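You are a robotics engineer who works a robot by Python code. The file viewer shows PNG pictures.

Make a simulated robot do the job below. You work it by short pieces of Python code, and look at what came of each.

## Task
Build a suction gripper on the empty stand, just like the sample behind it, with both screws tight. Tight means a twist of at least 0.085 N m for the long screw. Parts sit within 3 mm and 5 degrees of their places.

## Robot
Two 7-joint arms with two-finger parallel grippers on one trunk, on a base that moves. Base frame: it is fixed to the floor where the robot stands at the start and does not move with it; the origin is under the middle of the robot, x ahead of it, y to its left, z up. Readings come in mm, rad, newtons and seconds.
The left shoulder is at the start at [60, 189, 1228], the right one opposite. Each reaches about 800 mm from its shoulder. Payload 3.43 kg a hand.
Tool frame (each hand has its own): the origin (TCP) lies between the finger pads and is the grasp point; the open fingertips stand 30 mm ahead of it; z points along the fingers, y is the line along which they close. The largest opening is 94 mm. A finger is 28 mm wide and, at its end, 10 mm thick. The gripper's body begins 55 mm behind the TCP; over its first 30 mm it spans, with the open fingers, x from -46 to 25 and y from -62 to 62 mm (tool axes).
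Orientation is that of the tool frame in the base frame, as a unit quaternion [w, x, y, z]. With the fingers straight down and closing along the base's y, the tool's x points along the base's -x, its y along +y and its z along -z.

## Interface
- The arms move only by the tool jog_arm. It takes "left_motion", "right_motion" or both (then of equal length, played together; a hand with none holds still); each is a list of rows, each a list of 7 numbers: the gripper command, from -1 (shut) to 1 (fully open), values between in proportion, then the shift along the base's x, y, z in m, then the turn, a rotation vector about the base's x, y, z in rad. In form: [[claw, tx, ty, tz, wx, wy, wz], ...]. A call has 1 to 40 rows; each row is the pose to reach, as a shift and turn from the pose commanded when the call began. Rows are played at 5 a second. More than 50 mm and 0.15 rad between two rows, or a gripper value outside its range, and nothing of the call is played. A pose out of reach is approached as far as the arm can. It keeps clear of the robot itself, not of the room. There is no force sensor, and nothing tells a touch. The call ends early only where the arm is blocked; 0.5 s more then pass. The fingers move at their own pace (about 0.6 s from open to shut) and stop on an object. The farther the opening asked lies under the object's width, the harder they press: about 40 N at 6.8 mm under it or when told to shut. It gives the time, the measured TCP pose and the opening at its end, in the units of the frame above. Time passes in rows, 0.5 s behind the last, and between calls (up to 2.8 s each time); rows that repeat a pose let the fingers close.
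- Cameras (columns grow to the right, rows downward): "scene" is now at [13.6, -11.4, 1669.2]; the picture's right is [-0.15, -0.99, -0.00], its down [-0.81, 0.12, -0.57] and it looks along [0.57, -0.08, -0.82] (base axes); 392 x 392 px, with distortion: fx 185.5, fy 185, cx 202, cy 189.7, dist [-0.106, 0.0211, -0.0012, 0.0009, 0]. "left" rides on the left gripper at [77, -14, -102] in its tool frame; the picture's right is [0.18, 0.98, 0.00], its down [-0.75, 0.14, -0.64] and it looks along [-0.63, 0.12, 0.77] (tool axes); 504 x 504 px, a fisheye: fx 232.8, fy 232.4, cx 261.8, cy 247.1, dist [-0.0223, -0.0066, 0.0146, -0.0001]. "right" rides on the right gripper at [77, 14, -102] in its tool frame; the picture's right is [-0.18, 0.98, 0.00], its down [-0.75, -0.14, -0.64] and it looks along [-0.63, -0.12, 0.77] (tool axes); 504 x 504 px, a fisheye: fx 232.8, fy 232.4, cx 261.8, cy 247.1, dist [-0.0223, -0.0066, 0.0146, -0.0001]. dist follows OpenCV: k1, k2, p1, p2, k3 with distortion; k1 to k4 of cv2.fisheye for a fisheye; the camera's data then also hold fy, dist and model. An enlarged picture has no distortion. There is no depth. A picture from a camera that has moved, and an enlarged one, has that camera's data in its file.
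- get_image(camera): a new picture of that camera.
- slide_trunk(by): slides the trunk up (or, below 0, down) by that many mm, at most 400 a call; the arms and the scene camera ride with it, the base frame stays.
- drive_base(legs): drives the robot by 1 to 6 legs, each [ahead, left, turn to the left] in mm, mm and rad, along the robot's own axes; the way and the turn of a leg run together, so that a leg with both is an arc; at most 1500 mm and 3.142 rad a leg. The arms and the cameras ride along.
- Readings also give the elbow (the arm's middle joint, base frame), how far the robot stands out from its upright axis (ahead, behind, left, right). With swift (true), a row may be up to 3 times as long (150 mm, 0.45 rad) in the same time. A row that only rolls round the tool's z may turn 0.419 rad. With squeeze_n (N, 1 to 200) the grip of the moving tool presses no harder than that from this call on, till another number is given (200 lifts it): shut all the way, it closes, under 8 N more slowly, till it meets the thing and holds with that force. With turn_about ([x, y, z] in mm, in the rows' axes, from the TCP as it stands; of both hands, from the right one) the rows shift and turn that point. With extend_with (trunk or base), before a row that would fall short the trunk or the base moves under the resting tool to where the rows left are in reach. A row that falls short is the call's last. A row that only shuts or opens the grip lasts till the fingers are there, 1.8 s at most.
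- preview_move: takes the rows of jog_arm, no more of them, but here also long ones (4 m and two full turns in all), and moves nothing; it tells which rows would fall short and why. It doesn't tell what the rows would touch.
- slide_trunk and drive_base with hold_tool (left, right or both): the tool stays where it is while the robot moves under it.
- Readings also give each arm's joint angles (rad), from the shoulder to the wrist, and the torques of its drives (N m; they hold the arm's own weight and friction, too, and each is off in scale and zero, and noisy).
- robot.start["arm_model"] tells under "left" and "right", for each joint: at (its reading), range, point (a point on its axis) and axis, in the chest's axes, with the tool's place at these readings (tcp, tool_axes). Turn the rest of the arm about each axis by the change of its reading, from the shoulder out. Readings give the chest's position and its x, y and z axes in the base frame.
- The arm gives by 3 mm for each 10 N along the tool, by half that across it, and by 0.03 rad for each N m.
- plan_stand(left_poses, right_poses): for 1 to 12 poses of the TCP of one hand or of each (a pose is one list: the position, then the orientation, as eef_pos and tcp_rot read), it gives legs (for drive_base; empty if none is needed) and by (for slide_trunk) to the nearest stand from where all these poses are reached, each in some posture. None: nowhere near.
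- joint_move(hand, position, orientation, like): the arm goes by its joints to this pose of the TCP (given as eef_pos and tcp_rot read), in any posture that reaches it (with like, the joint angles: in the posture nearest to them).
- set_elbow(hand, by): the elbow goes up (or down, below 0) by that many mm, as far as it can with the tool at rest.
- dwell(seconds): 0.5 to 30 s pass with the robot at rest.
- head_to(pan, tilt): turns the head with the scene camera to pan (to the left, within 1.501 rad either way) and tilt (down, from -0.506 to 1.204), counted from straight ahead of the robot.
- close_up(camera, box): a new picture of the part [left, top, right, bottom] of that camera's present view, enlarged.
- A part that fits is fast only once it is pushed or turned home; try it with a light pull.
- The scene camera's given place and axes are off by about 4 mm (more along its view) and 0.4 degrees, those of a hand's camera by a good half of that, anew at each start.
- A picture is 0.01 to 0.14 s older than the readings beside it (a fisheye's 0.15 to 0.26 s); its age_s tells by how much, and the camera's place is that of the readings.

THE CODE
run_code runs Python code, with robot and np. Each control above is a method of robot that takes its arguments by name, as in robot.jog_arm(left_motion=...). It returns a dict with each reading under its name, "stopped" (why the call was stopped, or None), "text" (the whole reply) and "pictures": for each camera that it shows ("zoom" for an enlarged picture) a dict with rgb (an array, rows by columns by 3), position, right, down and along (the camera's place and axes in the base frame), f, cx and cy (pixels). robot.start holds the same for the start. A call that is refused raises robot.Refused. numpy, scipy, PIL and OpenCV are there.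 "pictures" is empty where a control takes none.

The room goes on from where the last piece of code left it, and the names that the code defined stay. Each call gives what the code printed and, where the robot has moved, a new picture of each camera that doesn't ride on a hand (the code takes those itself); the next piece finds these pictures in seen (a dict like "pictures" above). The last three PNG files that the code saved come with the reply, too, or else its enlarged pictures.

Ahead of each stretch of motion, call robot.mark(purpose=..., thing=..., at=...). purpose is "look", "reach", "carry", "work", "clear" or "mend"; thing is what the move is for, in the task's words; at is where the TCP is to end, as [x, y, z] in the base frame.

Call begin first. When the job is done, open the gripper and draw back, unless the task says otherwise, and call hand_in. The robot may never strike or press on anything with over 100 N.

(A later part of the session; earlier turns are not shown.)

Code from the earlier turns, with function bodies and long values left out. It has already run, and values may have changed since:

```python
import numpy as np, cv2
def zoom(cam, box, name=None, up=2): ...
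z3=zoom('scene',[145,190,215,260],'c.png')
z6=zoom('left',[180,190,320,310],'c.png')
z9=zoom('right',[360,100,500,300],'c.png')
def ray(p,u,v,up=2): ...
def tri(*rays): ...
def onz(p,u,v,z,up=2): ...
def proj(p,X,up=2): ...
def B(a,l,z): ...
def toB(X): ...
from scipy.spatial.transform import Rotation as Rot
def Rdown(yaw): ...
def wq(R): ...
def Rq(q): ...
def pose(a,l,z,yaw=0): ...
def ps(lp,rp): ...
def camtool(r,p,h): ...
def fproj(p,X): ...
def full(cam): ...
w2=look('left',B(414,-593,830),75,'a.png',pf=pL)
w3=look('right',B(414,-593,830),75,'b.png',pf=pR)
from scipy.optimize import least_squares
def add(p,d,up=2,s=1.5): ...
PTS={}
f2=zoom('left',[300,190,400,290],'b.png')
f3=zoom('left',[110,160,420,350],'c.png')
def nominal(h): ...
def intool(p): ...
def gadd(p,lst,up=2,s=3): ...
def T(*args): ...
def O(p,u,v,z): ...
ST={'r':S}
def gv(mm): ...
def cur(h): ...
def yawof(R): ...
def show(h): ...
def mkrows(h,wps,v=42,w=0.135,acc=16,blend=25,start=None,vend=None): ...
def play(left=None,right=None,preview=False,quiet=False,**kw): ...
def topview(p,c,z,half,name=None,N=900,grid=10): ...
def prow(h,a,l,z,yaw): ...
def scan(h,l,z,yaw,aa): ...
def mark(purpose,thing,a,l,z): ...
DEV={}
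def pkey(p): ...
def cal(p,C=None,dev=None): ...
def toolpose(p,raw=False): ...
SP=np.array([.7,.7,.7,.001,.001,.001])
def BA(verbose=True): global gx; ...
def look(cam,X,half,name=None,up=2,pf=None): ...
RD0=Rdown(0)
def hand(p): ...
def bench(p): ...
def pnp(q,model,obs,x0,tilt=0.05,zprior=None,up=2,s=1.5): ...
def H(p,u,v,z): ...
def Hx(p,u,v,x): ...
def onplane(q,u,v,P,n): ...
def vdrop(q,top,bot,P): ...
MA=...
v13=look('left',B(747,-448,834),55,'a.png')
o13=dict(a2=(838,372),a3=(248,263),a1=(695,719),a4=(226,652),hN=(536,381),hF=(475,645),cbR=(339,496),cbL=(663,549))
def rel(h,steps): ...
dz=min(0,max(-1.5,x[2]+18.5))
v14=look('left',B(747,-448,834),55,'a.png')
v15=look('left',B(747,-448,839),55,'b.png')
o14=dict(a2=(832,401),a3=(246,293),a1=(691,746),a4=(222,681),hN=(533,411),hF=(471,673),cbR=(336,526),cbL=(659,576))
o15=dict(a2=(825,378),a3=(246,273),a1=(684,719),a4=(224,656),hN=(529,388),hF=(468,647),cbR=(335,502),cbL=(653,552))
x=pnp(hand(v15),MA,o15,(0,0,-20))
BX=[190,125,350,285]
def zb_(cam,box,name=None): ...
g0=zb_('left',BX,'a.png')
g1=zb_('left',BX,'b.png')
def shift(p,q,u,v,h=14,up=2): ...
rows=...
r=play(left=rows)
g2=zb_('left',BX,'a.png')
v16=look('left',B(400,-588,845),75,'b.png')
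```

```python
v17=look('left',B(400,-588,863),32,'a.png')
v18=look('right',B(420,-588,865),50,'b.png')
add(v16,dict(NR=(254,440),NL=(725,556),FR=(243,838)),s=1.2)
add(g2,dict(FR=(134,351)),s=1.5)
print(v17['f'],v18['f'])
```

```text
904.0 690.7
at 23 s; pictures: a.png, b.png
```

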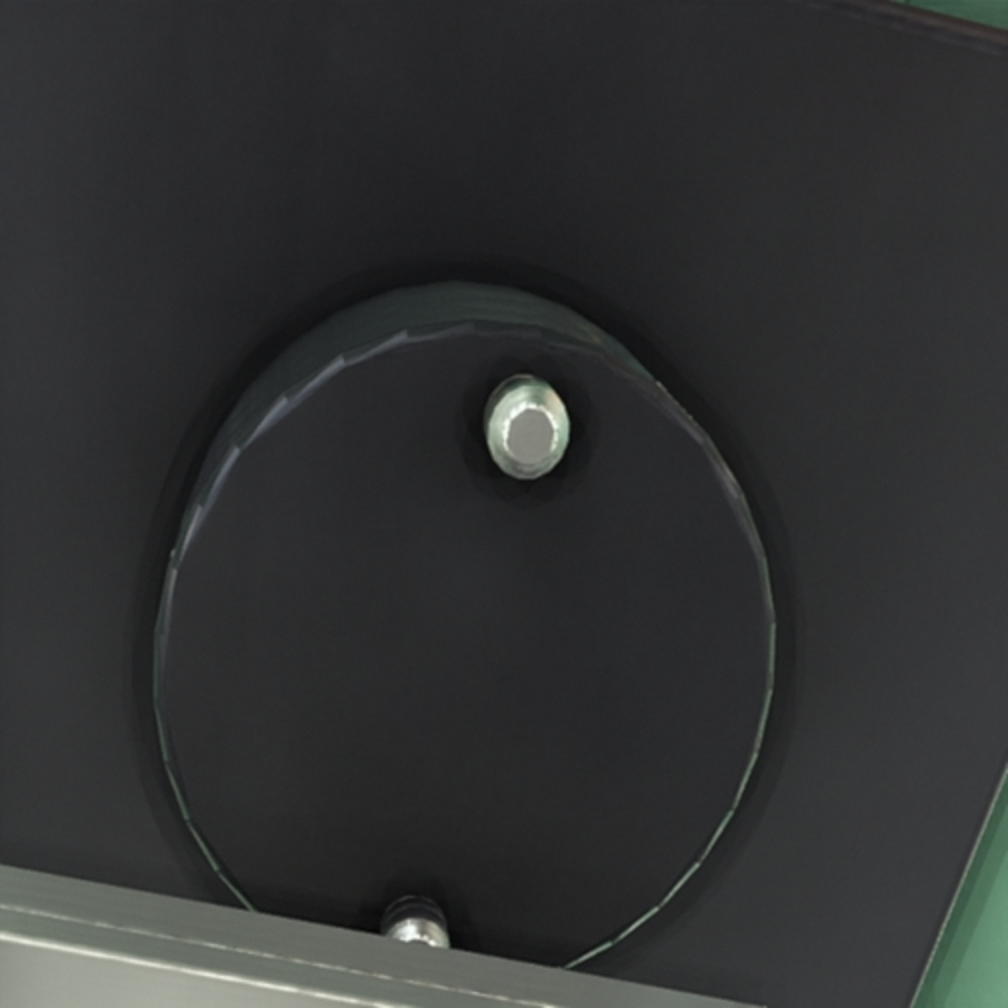

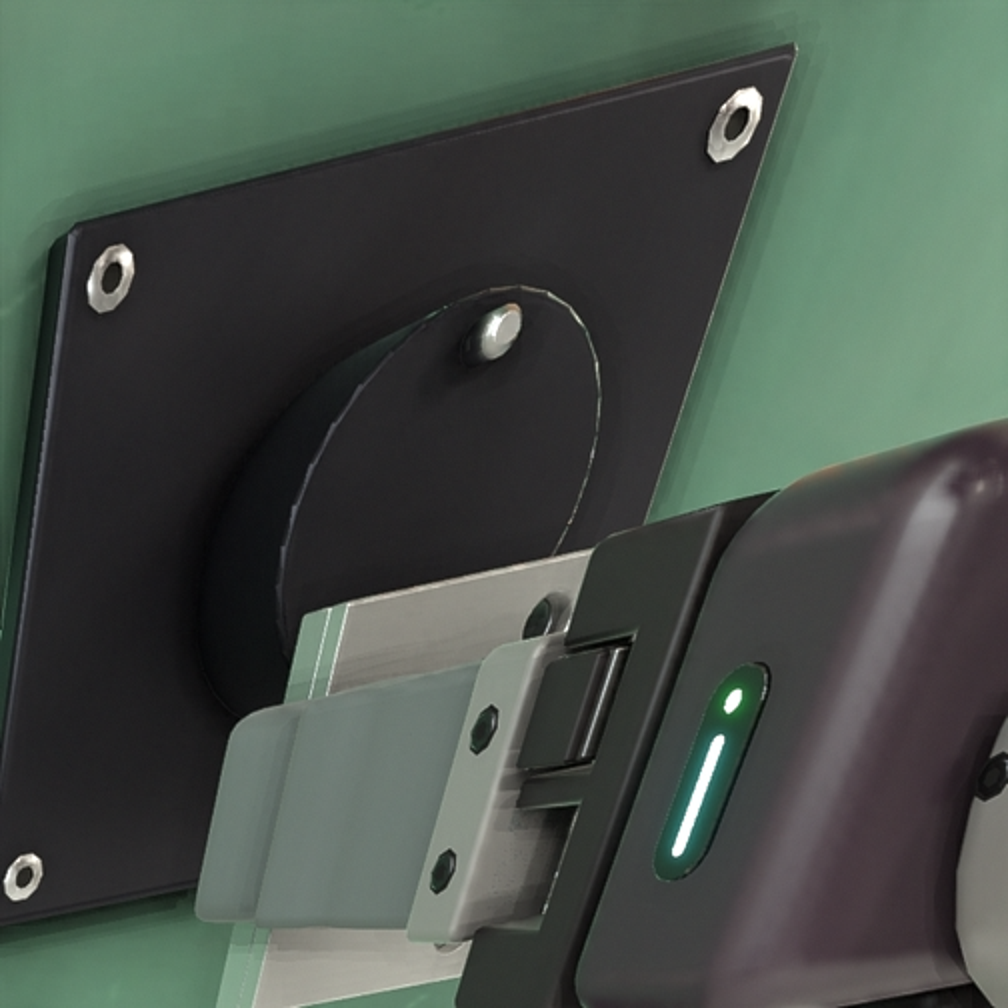

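```python
add(v17,dict(pinN=(531,436))); add(v18,dict(NR=(111,277),NL=(735,124),FR=(23,877),pinN=(508,324),h3=(347,604),h3b=(302,615)),s=2)
add(g2,dict(h3=(192,346),h3b=(212,302)),s=2); add(w2,dict(pinN=(584,473),pinF=(591,712)),s=2); add(w3,dict(pinN=(381,481),pinF=(318,666)),s=2)
BA(verbose=['FL','FR','NL','NR','pinN','pinF','h3','h3b'])
xh=pnp(hand(g2),MA,dict(a2=(838,463),a3=(192,346),a1=(682,844),a4=(169,774),hN=(510,476),hF=(442,765),cbR=(292,602),cbL=(647,659)),(0,0,-20))
P,R=cur('left'); show('left')
Rh=R*RD0.inv()
for k in ('a3','hN','hF'):
    print(k,toB(P+Rh.apply(xh[:3]+Rot.from_rotvec(xh[3:]).apply(MA[k]))))
rim=[(160,690),(190,825),(255,912),(570,967),(660,910),(735,810),(772,680),(770,590),(735,490),(190,530),(240,450),(345,360),(470,330)]
def circ(P):
    P=np.array(P); M=np.c_[2*P[:,:2],np.ones(len(P))]; s=np.linalg.lstsq(M,(P[:,:2]**2).sum(1),rcond=None)[0]
    r=np.sqrt(s[2]+s[0]**2+s[1]**2); return np.round([s[0],s[1],r,np.std(np.linalg.norm(P[:,:2]-s[:2],axis=1))],2).tolist()
for z in (861,863): 
    print(z,circ([O(v17,u,v,z) for u,v in rim]), circ([O(v18,u,v,z) for u,v in [(520,287),(575,315),(598,370),(597,430),(572,515),(285,560),(305,480),(360,390),(440,312)]]))
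print('pin dia',circ([O(v17,u,v,867) for u,v in [(486,430),(569,425),(527,479),(527,376)]]), 'hole',circ([H(g2,u,v,-19) for u,v in [(474,476),(546,476),(510,443),(509,509)]]),'cb',circ([H(g2,u,v,-19) for u,v in [(226,600),(358,604),(292,545),(293,659)]]))
```

```text
rms 0.40 0.42 grip [ 14.   48.6  30.   14.   52.3  30.6  24.5  22.1 -65.   24.8  40.1 -65.2]
left [-3.53, 0.61, -1.19] [0.58, -1.87, 1.87] sd [0.22, 0.38, 0.99] [1.48, 1.17, 1.04]
right [0.6, -0.31, 1.28] [-0.8, 2.01, -0.56] sd [0.2, 0.37, 0.98] [1.43, 1.19, 1.03]
scene [0.09, -0.61, -0.22] [1.39, 4.65, 3.32] sd [2.0, 1.94, 1.6] [2.02, 2.12, 1.57]
FL [450.2, -536.32, 833.22]
FR [449.72, -640.5, 833.25]
NL [366.49, -536.09, 833.14]
NR [365.82, -639.79, 833.06]
h3 [419.13, -622.08, 901.81]
h3b [419.09, -622.0, 889.13]
pinF [427.95, -587.97, 867.77]
pinN [388.29, -587.5, 868.85]
pose dev [('l', [-0.4, 0.2, -0.4, 0.6, 0.7, -0.4]), ('l', [-0.2, -0.4, -0.2, 0.1, -0.2, 1.0]), ('l', [0.0, -0.9, 0.3, -0.8, -0.2, -0.6]), ('l', [-0.5, 0.1, -0.4, 0.1, 0.2, -0.1]), ('r', [0.6, 0.8, 0.2, 0.4, -0.5, 0.7]), ('r', [0.2, 0.4, 0.4, 0.3, -0.2, -0.2]), ('r', [0.3, -0.2, 0.1, -0.3, 0.1, -0.1]), ('s', [0.1, -0.1, 0.2, 0.0, -0.4, -0.5]), ('s', [-0.2, 0.0, -0.2, -0.2, 0.3, 0.4])]
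pos [0.94, -0.31, -19.14] rx,ry,yaw deg [0.03, -0.28, -0.11] sd [0.16, 0.07, 0.26] [0.35, 0.32, 0.15] rms px 0.7
left TCP(bench) [446.1, -588.08, 921.27] yaw -0.41 tilt mrad [4.2, -3.3] gap 67.9 read [ 446.2 -589.4  920. ] q [-0.833, 0.81, 0.541, 1.85, 0.028, -0.066, 0.78] tau [0.12, -12.65, -6.18, -0.26, -0.1, 0.07, 0.01]
a3 [ 419.1 -622.   902. ]
hN [ 427.1 -588.3  901.9]
hF [ 467.1 -588.6  902.3]
861 [408.66, -587.59, 25.73, 0.09] [407.93, -587.3, 25.32, 0.15]
863 [408.17, -587.8, 25.41, 0.09] [408.03, -588.48, 25.18, 0.15]
pin dia [388.13, -587.65, 3.19, 0.1] hole [-18.99, -0.2, 3.8, 0.02] cb [0.82, -21.31, 7.54, 0.03]
at 23 s; pictures: none, as the robot has not moved
```

```python
def dmove(h,d,dyaw=0,grip=None,via=None,v=15,acc=8,blend=8):
    P,R=cur(h); p=toB(P); R2=Rot.from_euler('z',np.radians(dyaw))*R
    w=[(tuple(p+np.array(x)),R2,None) for x in (via or [])]+[(tuple(p+np.array(d)),R2,grip)]
    return mkrows(h,w,v=v,acc=acc,blend=blend,start=(P,R))
r=play(left=dmove('left',(-39.0,0.55,-17.5),0.1,via=[(-37,0.55,-10)]))
v19=look('left',B(385,-588,850),70,'a.png')
v20=look('right',B(405,-588,865),50,'b.png')
```

```text
5 rows, t 24.6 stopped None
left TCP(bench) [407.69, -588.8, 904.26] yaw -0.44 tilt mrad [6.5, -3.6] gap 67.9 read [ 407.3 -589.   904. ] q [-0.939, 0.834, 0.6, 1.864, 0.016, -0.164, 0.899] tau [0.2, -12.44, -5.66, 0.81, -0.06, -0.06, 0.05]
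at 25 s; pictures: scene, a.png, b.png
```

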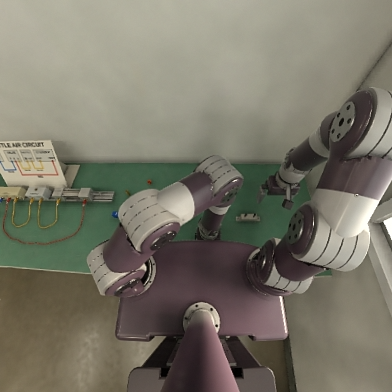

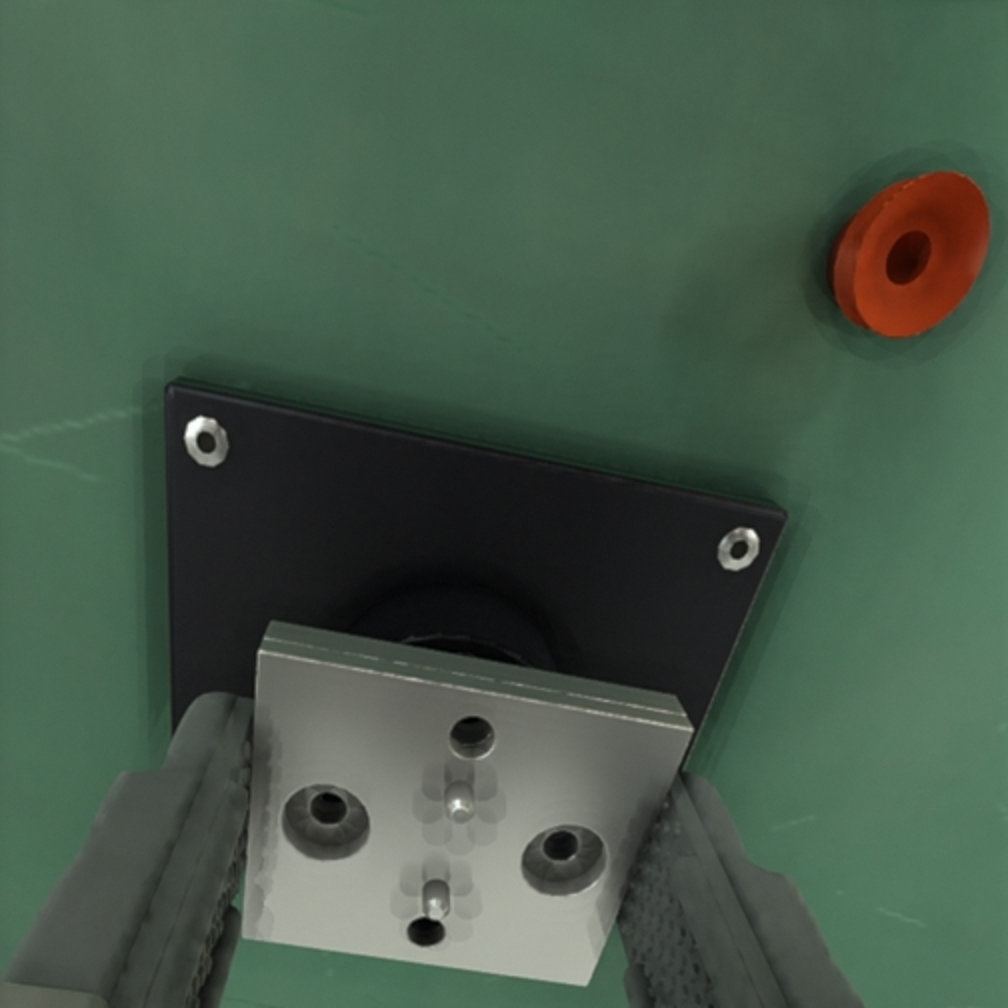

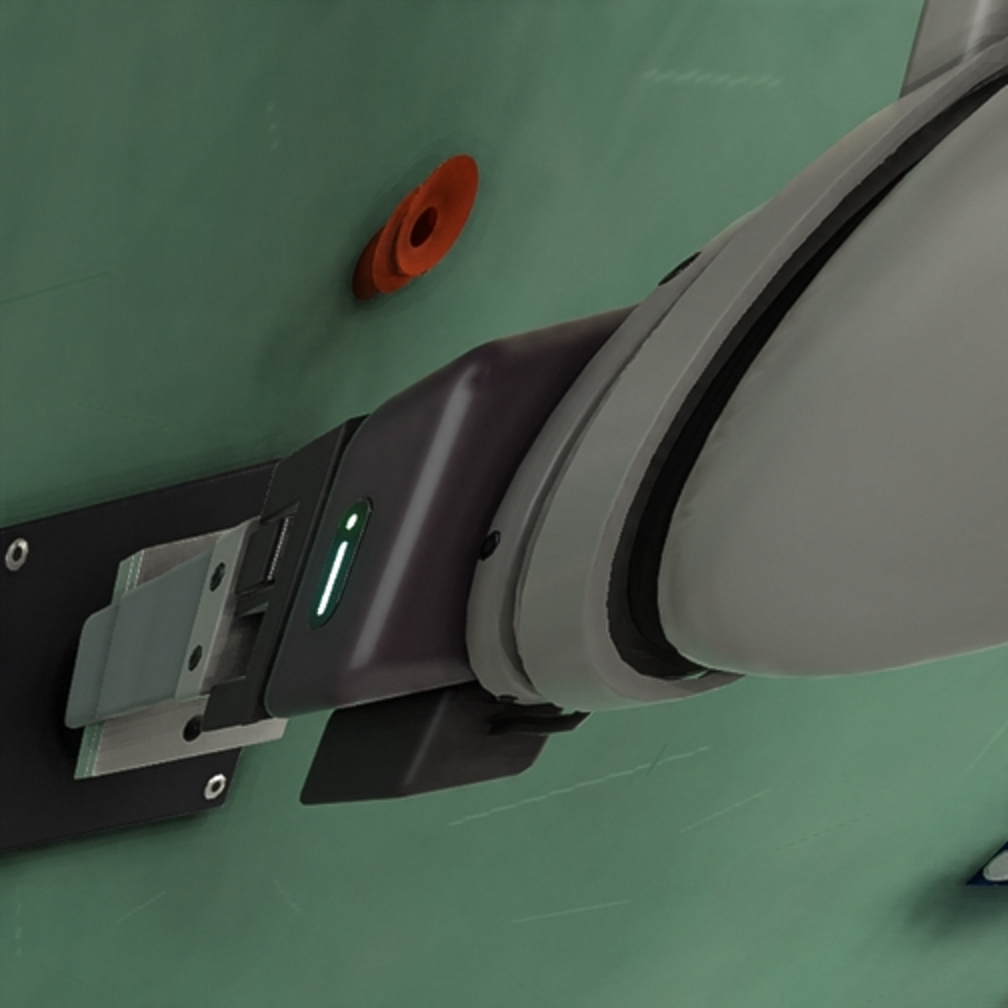

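```python
def fix(items,s=1.5,up=2):
    """items: list of (picture, {name:(u,v)}) of one camera pose"""
    def res(d):
        o=[]
        for p,ob in items:
            X=np.array([PTS[k] for k in ob]); uv=(np.array(list(ob.values()))+0.5)/up-0.5
            o+=list(((fproj(cal(p,dev=d),X)-uv)*up/s).ravel())
        return o+list(d/SP)
    sol=least_squares(res,np.zeros(6),x_scale=SP); DEV[pkey(items[0][0])]=sol.x
    sd=np.sqrt(np.diag(np.linalg.inv(sol.jac.T@sol.jac)))
    print('fix',np.round(sol.x*[1,1,1,1e3,1e3,1e3],2).tolist(),'sd',np.round(sd[:3],2).tolist(),'res px',np.round(sol.fun[:-6]*s,1).tolist())
def held(h,X):
    P,R=cur(h); return toB(P+(R*RD0.inv()).apply(X))
fix([(v19,dict(NR=(206,441),NL=(739,549)))])
for k in ('hN','hF'): print(k,np.round(held('left',xh[:3]+Rot.from_rotvec(xh[3:]).apply(MA[k])),2).tolist())
```

```text
fix [-0.47, 1.63, 1.56, 0.76, 0.12, 0.09] sd [0.25, 0.26, 0.49] res px [-1.2, -0.0, 2.7, 1.3]
hN [389.01, -587.22, 886.48]
hF [429.01, -587.6, 886.94]
at 25 s; pictures: none, as the robot has not moved
```

```python
r=play(left=rel('left',[(-1,-0.7,-0.3,-2),(-1,-0.7,-0.3,-5),(-1,-0.7,-0.3,-8),(-1,-0.7,-0.3,-10.5),(-1,-0.7,-0.3,-11.5)]))
v21=look('left',B(385,-588,850),62,'a.png')
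```

```text
5 rows, t 25.8 stopped None
left TCP(bench) [407.58, -589.46, 893.6] yaw -0.19 tilt mrad [5.0, 1.2] gap 67.9 read [ 406.9 -588.8  894.2] q [-0.942, 0.869, 0.604, 1.834, 0.03, -0.168, 0.894] tau [-0.53, -11.79, -6.02, 0.09, -0.19, -0.34, -0.09]
at 26 s; pictures: scene, a.png
```

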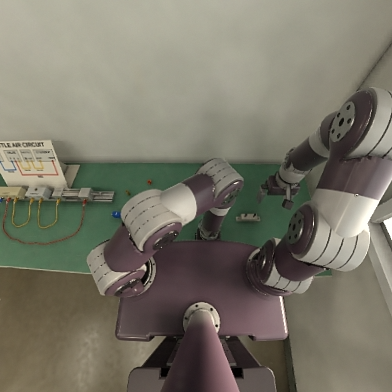

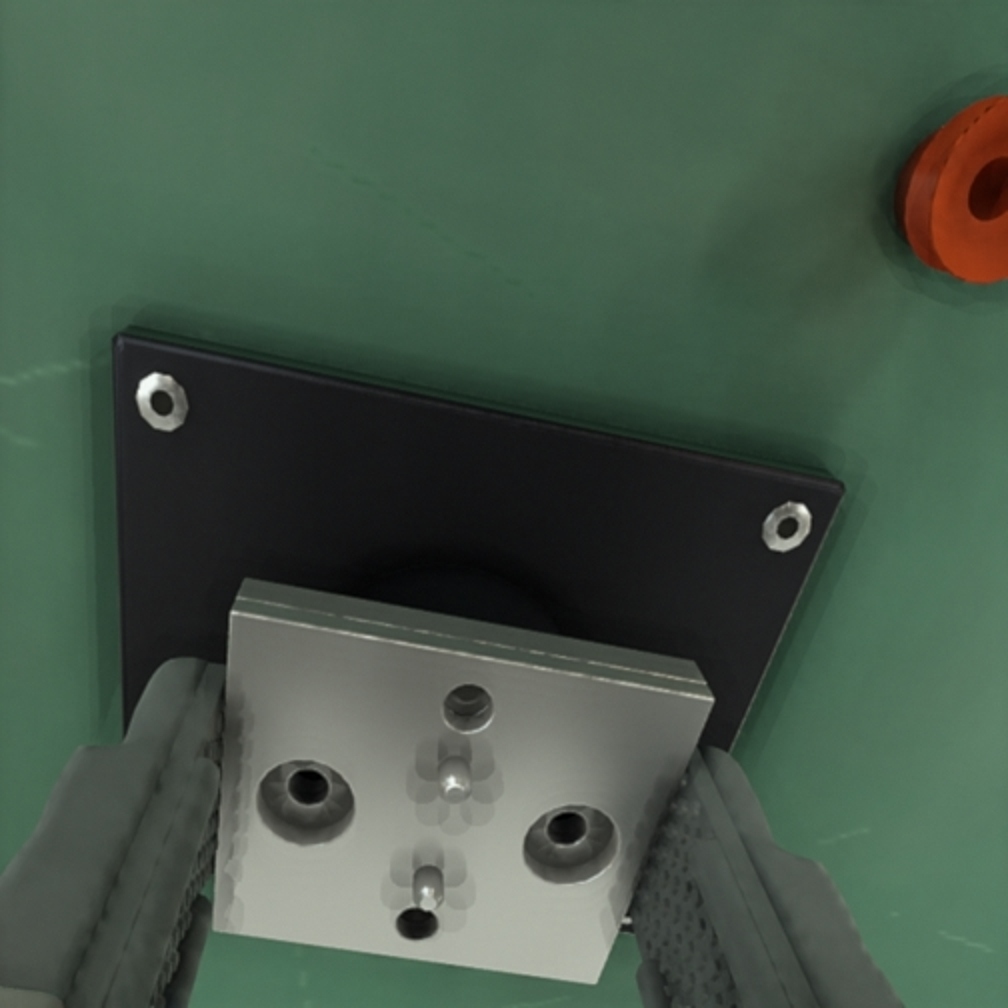

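```python
fix([(v21,dict(NR=(162,402),NL=(787,526)))])
x=pnp(bench(v21),MA,dict(a2=(714,699),a3=(230,612),a1=(597,984),a4=(213,930),hN=(468,708),hF=(417,923),cbR=(305,801),cbL=(570,845)),(408,-588,875))
BA(verbose=['sa_NL','sa_NR','sp_NL','sp_NR','sNL','sNR'])
v22=look('left',B(388,-588,873),14,'a.png')
```

```text
fix [-1.13, 0.93, 0.9, 0.53, 0.4, -0.38] sd [0.23, 0.24, 0.44] res px [-0.2, -1.7, 1.3, 2.1]
pos [407.82, -588.47, 875.45] rx,ry,yaw deg [0.44, -0.22, -0.28] sd [0.21, 0.09, 0.35] [0.46, 0.42, 0.2] rms px 0.8
rms 0.40 0.42 grip [ 14.   48.6  30.   14.   52.3  30.6  24.5  22.1 -65.   24.8  40.1 -65.2]
left [-3.53, 0.61, -1.19] [0.58, -1.87, 1.87] sd [0.22, 0.38, 0.99] [1.48, 1.17, 1.04]
right [0.6, -0.31, 1.28] [-0.8, 2.01, -0.56] sd [0.2, 0.37, 0.98] [1.43, 1.19, 1.03]
scene [0.09, -0.61, -0.22] [1.39, 4.65, 3.32] sd [2.0, 1.94, 1.6] [2.02, 2.12, 1.57]
sNL [585.94, -576.74, 833.56]
sNR [585.6, -680.59, 833.43]
sa_NL [600.66, -594.56, 875.03]
sa_NR [600.16, -662.49, 875.14]
sp_NL [601.48, -566.75, 920.75]
sp_NR [600.46, -689.93, 921.87]
pose dev [('l', [-0.4, 0.2, -0.4, 0.6, 0.7, -0.4]), ('l', [-0.2, -0.4, -0.2, 0.1, -0.2, 1.0]), ('l', [0.0, -0.9, 0.3, -0.8, -0.2, -0.6]), ('l', [-0.5, 0.1, -0.4, 0.1, 0.2, -0.1]), ('r', [0.6, 0.8, 0.2, 0.4, -0.5, 0.7]), ('r', [0.2, 0.4, 0.4, 0.3, -0.2, -0.2]), ('r', [0.3, -0.2, 0.1, -0.3, 0.1, -0.1]), ('s', [0.1, -0.1, 0.2, 0.0, -0.4, -0.5]), ('s', [-0.2, 0.0, -0.2, -0.2, 0.3, 0.4])]
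at 26 s; pictures: a.png
```

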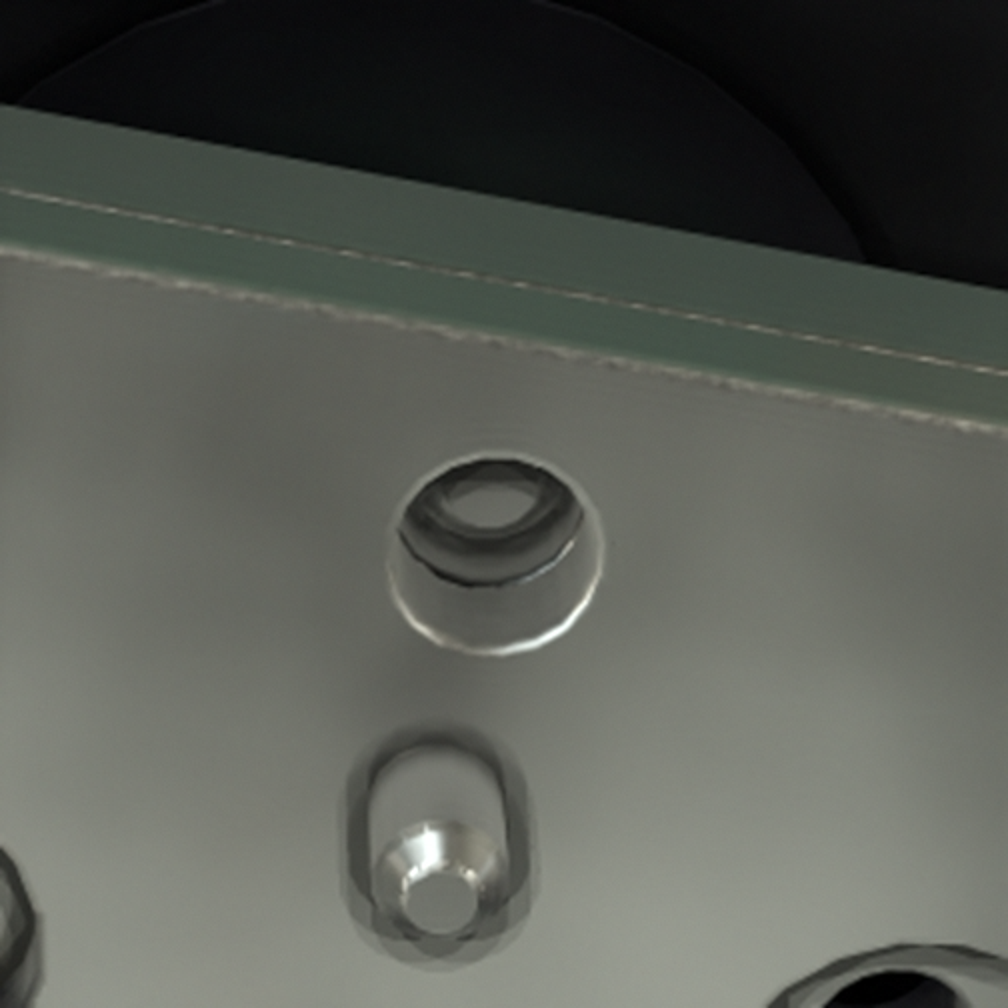

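```python
for z in (850,853,856,859):
    print(z,[O(z6,u,v,z) for u,v in [(490,398),(637,378),(642,434),(503,453)]])
print('bottom',O(z6,492,335,823),O(z6,630,317,823))
print('text',T((z6,567,419),(z9,573,827),(f3,987,315)))
print('silencer end',T((z6,433,404),(z9,513,834),(f3,924,293)))
print('spacer1 top',T((z9,554,688),(z3,411,371)),'base',O(z3,419,412,823),O(z9,517,677,823))
print('spacer2 top',T((z9,547,917),(f2,841,536)),'base',O(f2,765,435,823),O(z6,571,655,823))
print('cupA',O(z9,497,593,845),O(z3,539,526,845))
u1=look('scene',B(550,-120,840),60,'a.png')
u2=look('scene',B(368,-135,840),60,'b.png')
u3=look('right',B(628,-628,890),50,'c.png')
```

```text
850 [array([ 535.7, -141.6,  850. ]), array([539. , -97.2, 850. ]), array([ 560. , -100.4,  850. ]), array([ 557. , -143.7,  850. ])]
853 [array([ 533.6, -140.8,  853. ]), array([536.9, -96.8, 853. ]), array([ 557.7, -100. ,  853. ]), array([ 554.7, -142.9,  853. ])]
856 [array([ 531.5, -140.1,  856. ]), array([534.7, -96.4, 856. ]), array([555.4, -99.5, 856. ]), array([ 552.4, -142.1,  856. ])]
859 [array([ 529.4, -139.3,  859. ]), array([532.6, -95.9, 859. ]), array([553. , -99.1, 859. ]), array([ 550.1, -141.3,  859. ])]
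bottom [ 531.5 -141.2  823. ] [535.2 -98.  823. ]
text (array([ 543.7, -120. ,  856.9]), [0.27, 0.32, 0.25])
silencer end (array([ 540.7, -161.3,  841.4]), [0.82, 1.02, 1.75])
spacer1 top (array([ 369.8, -134.8,  863.7]), [0.71, 0.71]) base [ 369.5 -134.4  823. ] [ 373.5 -134.7  823. ]
spacer2 top (array([ 672.9, -152.5,  866.1]), [0.78, 0.78]) base [ 673.7 -151.   823. ] [ 675.6 -152.7  823. ]
cupA [ 284.8 -153.3  845. ] [ 287.6 -148.6  845. ]
at 26 s; pictures: a.png, b.png, c.png
```

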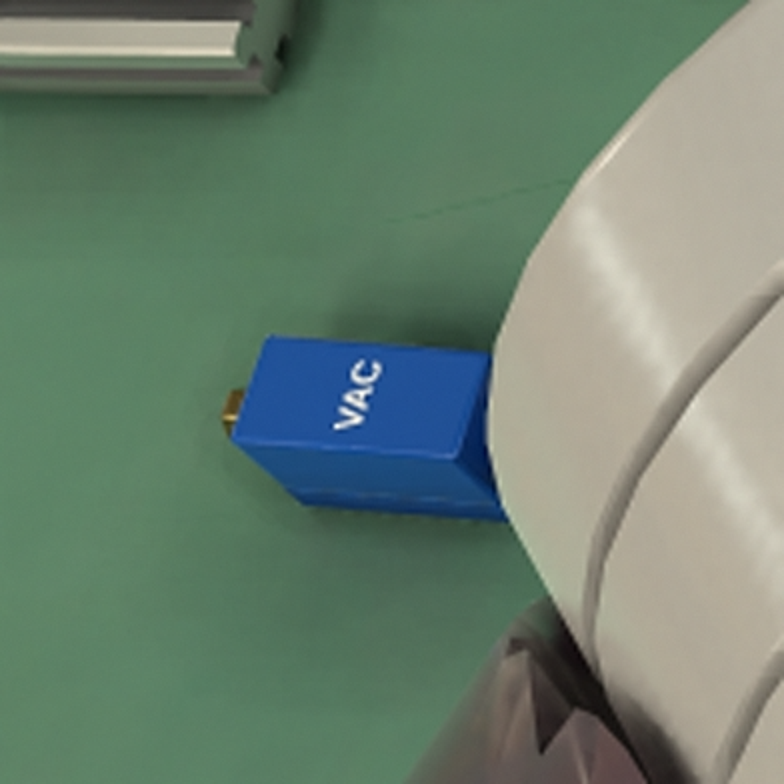

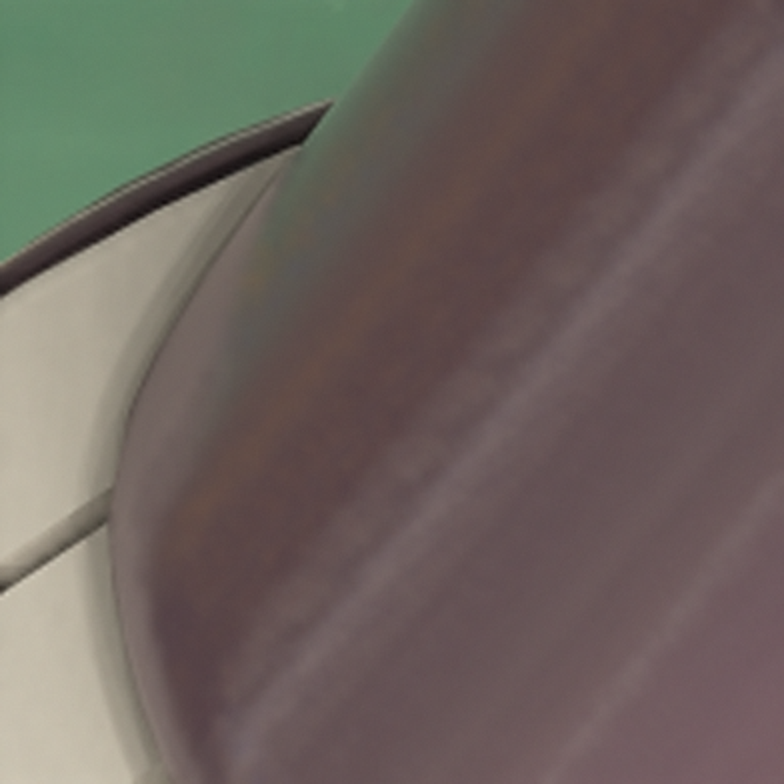

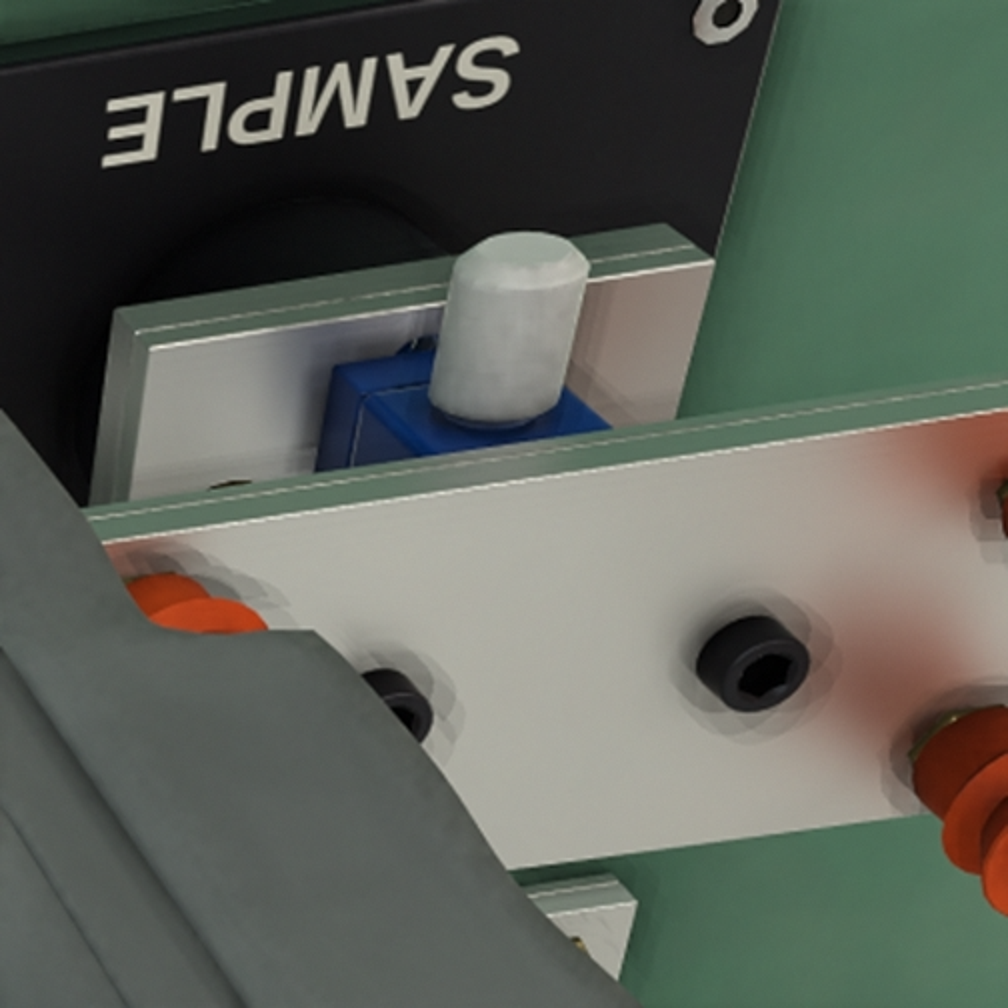

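```python
print('sample vac front bottom',O(u3,336,366,875.1),'adapter corners',O(u3,150,348,875.1),O(u3,714,262,875.1))
mark('clear','adapter plate',408,-588,925)
rows=rel('left',[(gv(80),0,0,0.5),(gv(82),0,0,4),(gv(82),0,0,16),(gv(82),0,3,32)])
P0,R0=cur('left')
rows2=mkrows('left',[((408,-588,935),0,gv(82),16),((480,-380,945),40,gv(70)),((543.5,-125,935),84,gv(50)),((543.5,-119.7,895),86,gv(50),20)],blend=35,acc=12)
rows=[[gv(80),0,0,0,0,0,0]]+rows2
for x_ in rows[1:4]: x_[0]=gv(82)
play(left=rows,preview=True)
r=play(left=rows[:4])
print(np.round(np.array(rows)[:6]*[1,1e3,1e3,1e3,1,1,1],1).tolist())
u4=look('left',B(400,-588,860),62,'a.png')
```

```text
sample vac front bottom [ 608.4 -639.3  875.1] adapter corners [ 602.  -662.9  875.1] [ 602.4 -595.2  875.1]
20 rows; every row is in reach
4 rows, t 27.7 stopped None
left TCP(bench) [407.37, -585.02, 927.35] yaw -0.20 tilt mrad [1.4, -4.0] gap 81.6 read [ 407.7 -587.3  925.3] q [-0.925, 0.754, 0.595, 1.925, -0.012, -0.138, 0.918] tau [0.04, -11.46, -5.77, 0.51, 0.0, -0.01, -0.05]
[[0.7, 0.0, 0.0, 0.0, 0.0, 0.0, 0.0], [0.7, 0.1, 0.1, 5.8, -0.0, 0.0, 0.0], [0.7, 0.5, 0.3, 20.8, -0.0, 0.0, 0.0], [0.7, 0.5, 3.7, 33.4, -0.0, 0.0, 0.0], [0.7, -0.4, 16.0, 40.9, -0.0, 0.0, 0.1], [0.7, -3.1, 46.0, 42.6, -0.0, 0.0, 0.1]]
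at 28 s; pictures: scene, a.png
```

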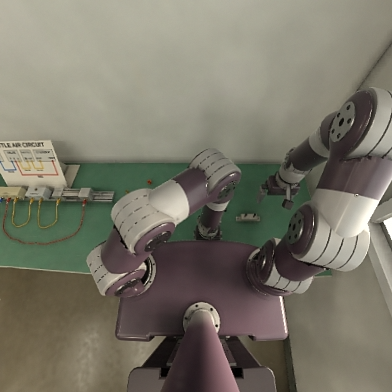

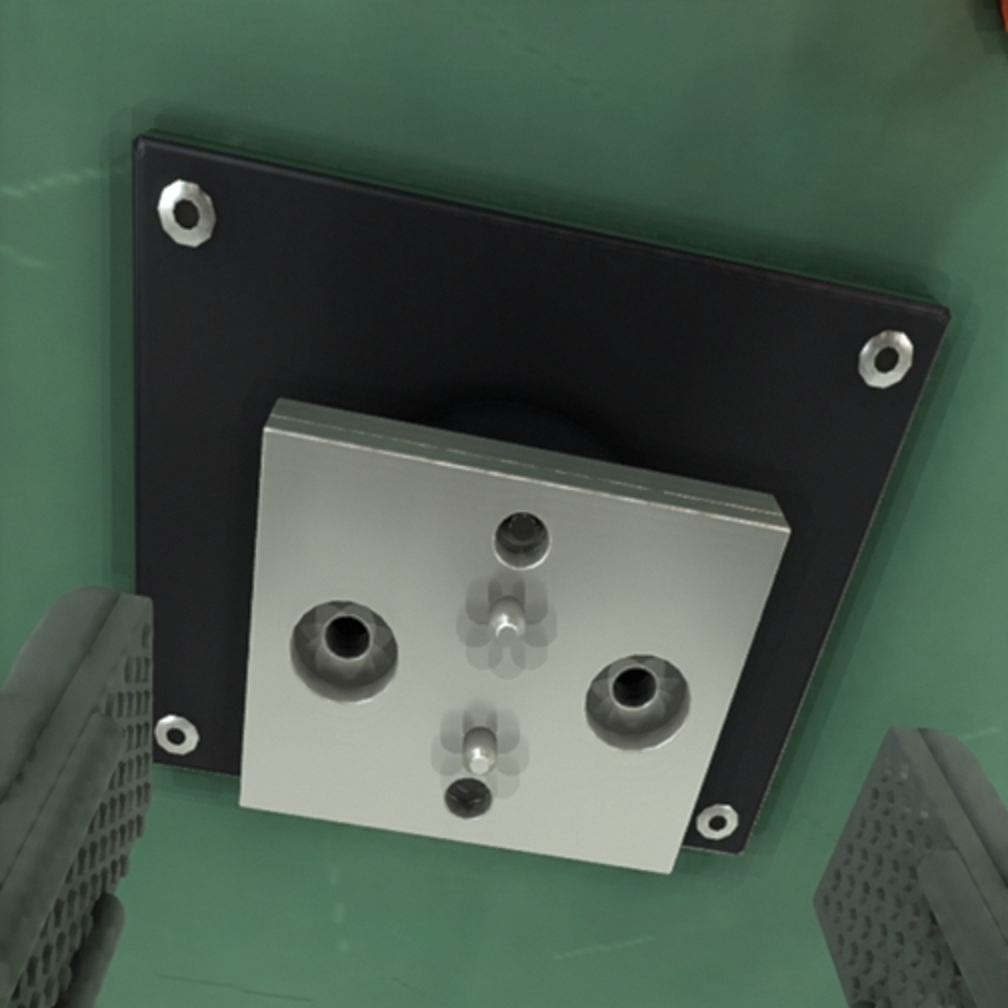

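```python
add(u4,dict(NR=(187,213),NL=(886,359),FR=(176,735),FL=(717,822)),s=1.2)
add(v19,dict(NR=(206,441),NL=(739,549)),s=1.2); add(v21,dict(NR=(162,402),NL=(787,526)),s=1.2)
BA(verbose=['FL','FR','NL','NR','pinN','pinF'])
ou4=dict(a3=(264,429),a2=(790,531),a1=(670,873),a4=(240,804),hN=(522,541),hF=(468,797),cbR=(344,652),cbL=(638,702))
xa=pnp(bench(u4),MA,ou4,(408,-588,875),tilt=0.003)
for z in (880,881,882): print(z,O(u4,506,631,z),O(u4,480,766,z))
mark('reach','vacuum block',543.5,-119.7,866)
rows=mkrows('left',[((430,-520,942),10,gv(78)),((543.5,-150,940),80,gv(50)),((543.5,-119.7,895),86,gv(50),20)],blend=35,acc=14)
r=play(left=rows)
u5=look('left',B(543,-125,845),45,'a.png')
```

```text
rms 0.43 0.42 grip [ 14.   48.6  30.   14.1  52.2  30.5  24.4  22.1 -64.9  24.7  40.1 -65.2]
left [-3.56, 0.59, -1.18] [0.45, -1.69, 2.04] sd [0.21, 0.37, 0.98] [1.45, 1.15, 1.0]
right [0.64, -0.35, 1.3] [-1.08, 1.72, -1.04] sd [0.2, 0.37, 0.97] [1.35, 1.17, 1.01]
scene [0.53, -0.16, -0.27] [1.75, 4.41, 3.2] sd [1.99, 1.92, 1.57] [2.01, 2.11, 1.55]
FL [450.28, -536.68, 832.77]
FR [449.77, -640.79, 832.9]
NL [366.41, -536.48, 832.58]
NR [365.88, -640.16, 832.74]
pinF [427.99, -588.3, 867.42]
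pinN [388.3, -587.85, 868.47]
pose dev [('l', [-0.5, 0.2, -0.5, 0.6, 0.7, -0.5]), ('l', [1.2, -0.6, -1.0, -0.3, -0.3, -0.2]), ('l', [-0.4, 1.3, 1.7, 0.4, 0.1, 0.2]), ('l', [-1.0, 0.6, 0.7, 0.4, 0.3, -0.4]), ('l', [-0.1, -0.7, -0.5, -0.0, -0.2, 1.2]), ('l', [0.1, -1.1, 0.2, -0.9, -0.2, -0.4]), ('l', [-0.3, -0.1, -0.5, -0.0, 0.1, -0.0]), ('r', [0.5, 0.7, 0.1, 0.4, -0.3, 0.7]), ('r', [0.3, 0.2, 0.3, 0.2, -0.4, -0.2]), ('r', [0.3, -0.3, -0.1, -0.5, 0.0, -0.0]), ('s', [0.1, -0.1, 0.2, 0.1, -0.4, -0.5]), ('s', [-0.1, 0.0, -0.2, -0.3, 0.3, 0.4])]
pos [407.74, -588.89, 874.42] rx,ry,yaw deg [0.02, 0.07, -0.45] sd [0.17, 0.08, 0.36] [0.16, 0.16, 0.14] rms px 0.8
880 [ 398.  -588.9  880. ] [ 418.7 -588.8  880. ]
881 [ 397.5 -589.   881. ] [ 418.1 -588.8  881. ]
882 [ 397.1 -589.1  882. ] [ 417.5 -588.9  882. ]
17 rows, t 32.1 stopped None
left TCP(bench) [542.79, -117.59, 892.71] yaw 86.34 tilt mrad [-7.4, -4.7] gap 49.7 read [ 542.8 -119.1  893.1] q [0.679, 1.108, 0.269, 1.559, 0.0, 0.211, 0.81] tau [0.28, -15.07, -7.49, -0.94, -0.01, -0.03, 0.0]
at 32 s; pictures: scene, a.png
```

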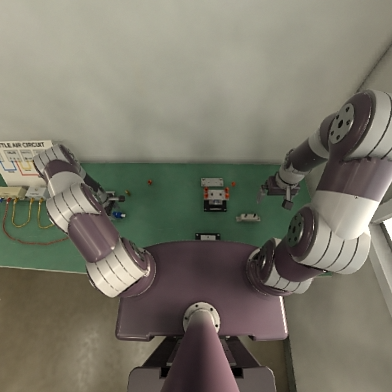

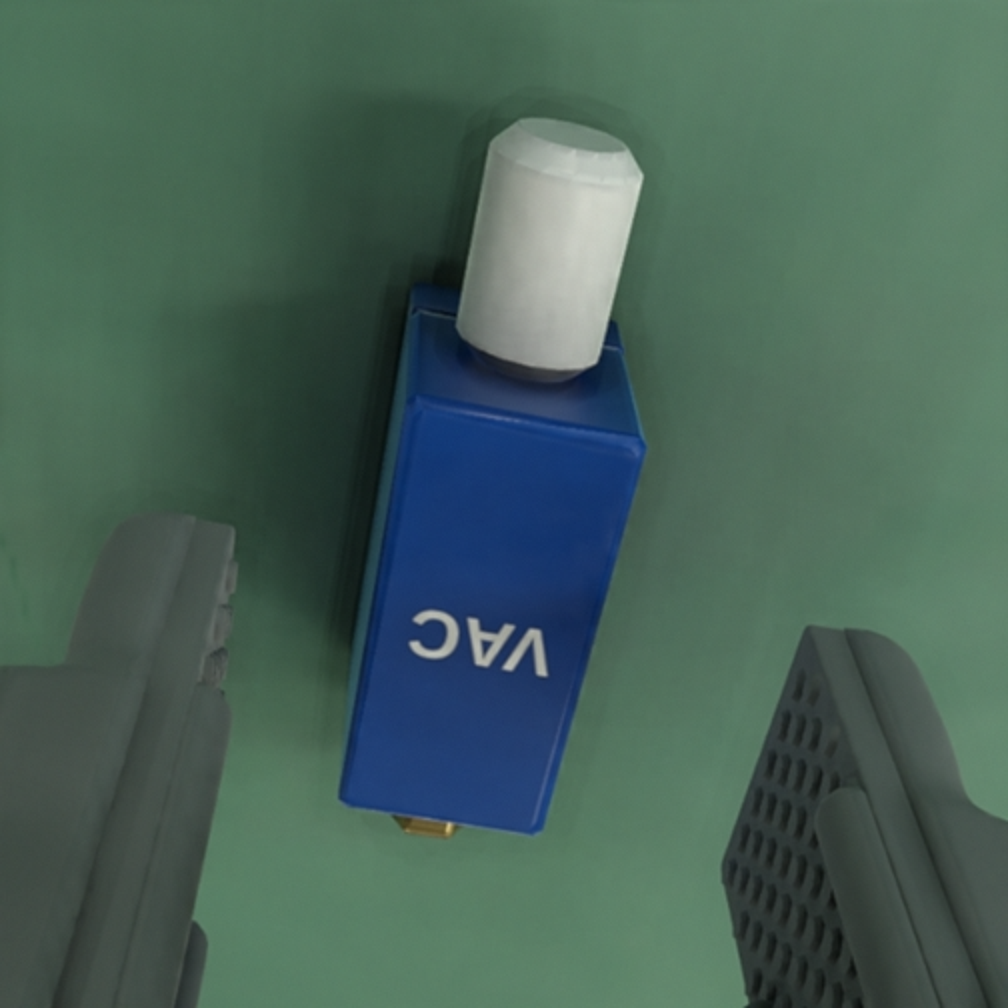

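```python
ZT=822.6
for z in (855,856.5,858):
    c=np.array([O(u5,u,v,z) for u,v in [(408,400),(646,443),(541,835),(339,799)]]); print(z,c.tolist().__repr__()[:0],np.round(c[:,:2],1).tolist(),c.mean(0),np.linalg.norm(c[0]-c[1]),np.linalg.norm(c[1]-c[2]),np.degrees(np.arctan2(*(c[2]+c[3]-c[0]-c[1])[1::-1])))
print('bottom',O(u5,412,285,ZT),O(u5,617,323,ZT))
print(T((u5,339,799),(u1,270,336),(z6,642,434)),T((u5,541,835),(u1,231,437),(z6,637,378)),T((u5,646,443),(u1,457,459),(z6,490,398)))
```

```text
855  [[553.6, -143.4], [532.1, -142.0], [535.2, -99.1], [556.7, -101.2]] [ 544.4 -121.4  855. ] 21.529086280001394 43.063247393714505 85.84813272187472
856.5  [[553.6, -144.0], [532.4, -142.6], [535.4, -100.1], [556.7, -102.2]] [ 544.5 -122.2  856.5] 21.300949856489897 42.606920770400066 85.84813272187456
858  [[553.6, -144.5], [532.6, -143.1], [535.6, -101.1], [556.7, -103.2]] [ 544.6 -123.   858. ] 21.072813432978176 42.150594147085705 85.84813272187458
bottom [ 553.7 -143.5  822.6] [ 532.  -142.2  822.6]
(array([556.8, -99.7, 853.9]), [0.65, 0.67, 0.08]) (array([535.7, -97.2, 853.9]), [1.24, 0.61, 0.72]) (array([ 532.2, -140.9,  854.2]), [0.81, 0.27, 0.61])
at 32 s; pictures: none, as the robot has not moved
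```

```python
rows=mkrows('left',[((544.4,-121.4,866),85.85,gv(32))],v=14,acc=8)
for x_ in rows[:1]: x_[0]=gv(46)
rows+=[[-1.0]+rows[-1][1:]]
r=play(left=rows)
VB=[200,130,340,270]
u6=zb_('left',VB,'a.png')
```

```text
5 rows, t 33.7 stopped None
left TCP(bench) [544.86, -120.62, 868.67] yaw 85.76 tilt mrad [7.1, 0.4] gap 20.7 read [ 544.4 -122.7  867. ] q [0.674, 1.182, 0.281, 1.504, 0.023, 0.169, 0.785] tau [0.36, -14.48, -7.09, -1.05, -0.12, -0.1, 0.03]
at 34 s; pictures: scene, a.png
```

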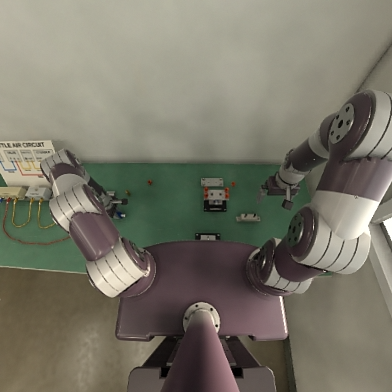

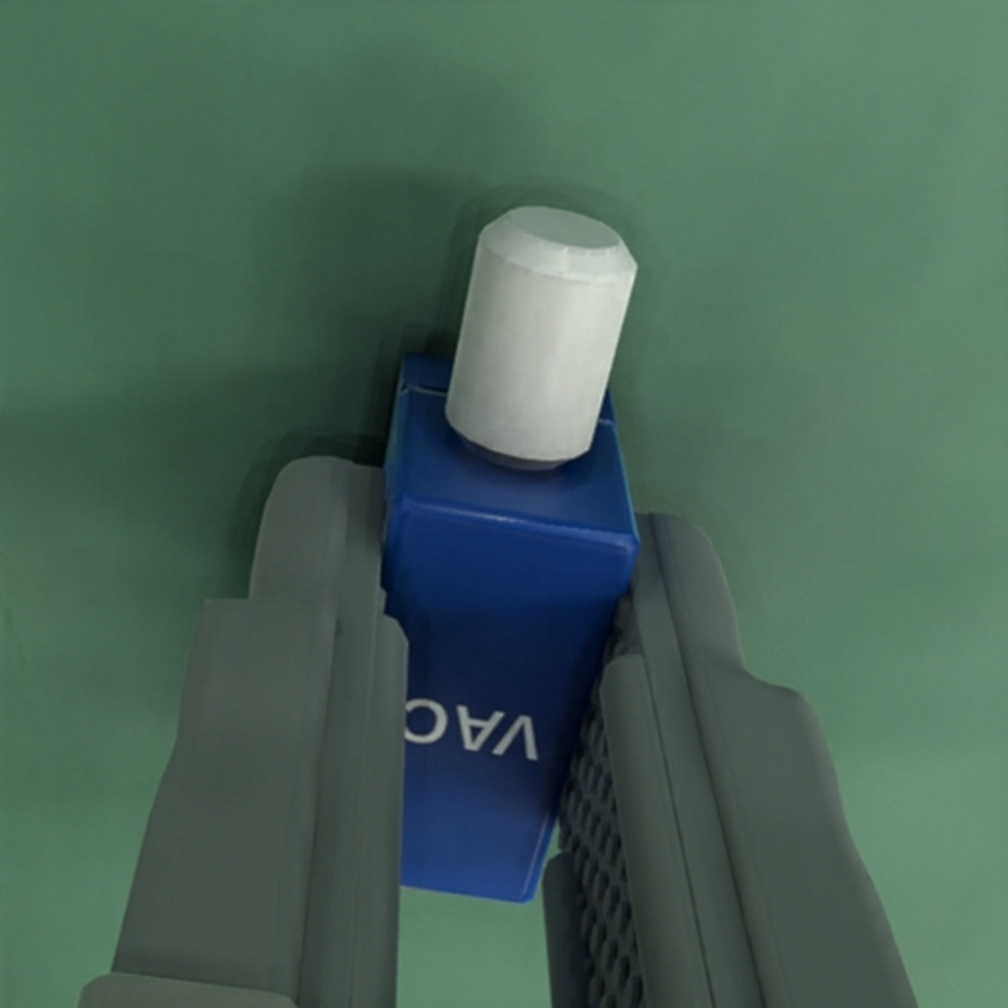

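```python
MV=dict(tNR=(-21.5,-10.75,32.4),tNL=(-21.5,10.75,32.4),tFL=(21.5,10.75,32.4),tFR=(21.5,-10.75,32.4),bNR=(-21.5,-10.75,0),bNL=(-21.5,10.75,0))
xv=pnp(hand(u5),MV,dict(tNR=(408,400),tNL=(646,443),tFL=(541,835),tFR=(339,799),bNR=(412,285),bNL=(617,323)),(0,0,-70),tilt=0.02,s=2)
xv=pnp(hand(u6),MV,dict(tNR=(393,503),tNL=(639,541),tFL=(531,903),bNR=(406,353),bNL=(608,391)),(0,0,-45),tilt=0.02,s=2)
CMD={}
for h in ('left','right'): CMD[h]=cur(h)
CMD['left']=(CMD['left'][0],Rot.from_rotvec(B(0,0.002,0))*CMD['left'][1])
_play=play
def play(left=None,right=None,preview=False,quiet=False,**kw):
    r=_play(left=left,right=right,preview=preview,quiet=quiet,**kw)
    if not preview:
        for h,rows in (('left',left),('right',right)):
            if rows:
                P,R=CMD[h]; P=P+np.array(rows[-1][1:4])*1000; R=Rot.from_rotvec(rows[-1][4:])*R
                Pm,Rm=cur(h); e=(Rm*R.inv()).as_rotvec()
                if not quiet: print('   meas-cmd',toB(Pm-P),toB(e*1000))
                CMD[h]=(P+0.25*(Pm-P),Rot.from_rotvec(0.25*e)*R) if not r['stopped'] else (Pm,Rm)
    return r
def go(h,wps,**kw): return mkrows(h,wps,start=CMD[h],**kw)
mark('carry','vacuum block',408,-588.8,919)
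rows=go('left',[((544,-130,925),84,None,20),((470,-520,948),8,None),((440,-588.8,940),-0.4,None,20)],blend=40,acc=12)
play(left=rows,preview=True)
r=play(left=rows)
u7=zb_('left',VB,'a.png')
u8=look('left',B(405,-588,865),58,'b.png')
```

```text
pos [-3.31, -2.31, -70.46] rx,ry,yaw deg [-0.37, -0.02, -0.43] sd [0.26, 0.17, 0.52] [0.33, 0.3, 0.24] rms px 1.3
pos [0.94, -0.23, -43.75] rx,ry,yaw deg [0.41, 0.58, 0.19] sd [0.3, 0.2, 0.56] [0.32, 0.3, 0.28] rms px 1.0
20 rows; every row is in reach
20 rows, t 38.8 stopped None
left TCP(bench) [440.41, -590.69, 938.84] yaw -0.25 tilt mrad [2.3, 4.4] gap 20.7 read [ 439.9 -590.7  938.1] q [-0.853, 0.852, 0.38, 1.984, 0.058, -0.075, 0.775] tau [-0.17, -12.83, -6.49, 0.4, -0.02, 0.1, -0.01]
   meas-cmd [ 0.4 -1.9 -1.2] [ 4.4 -2.3  2.6]
at 39 s; pictures: scene, a.png, b.png
```

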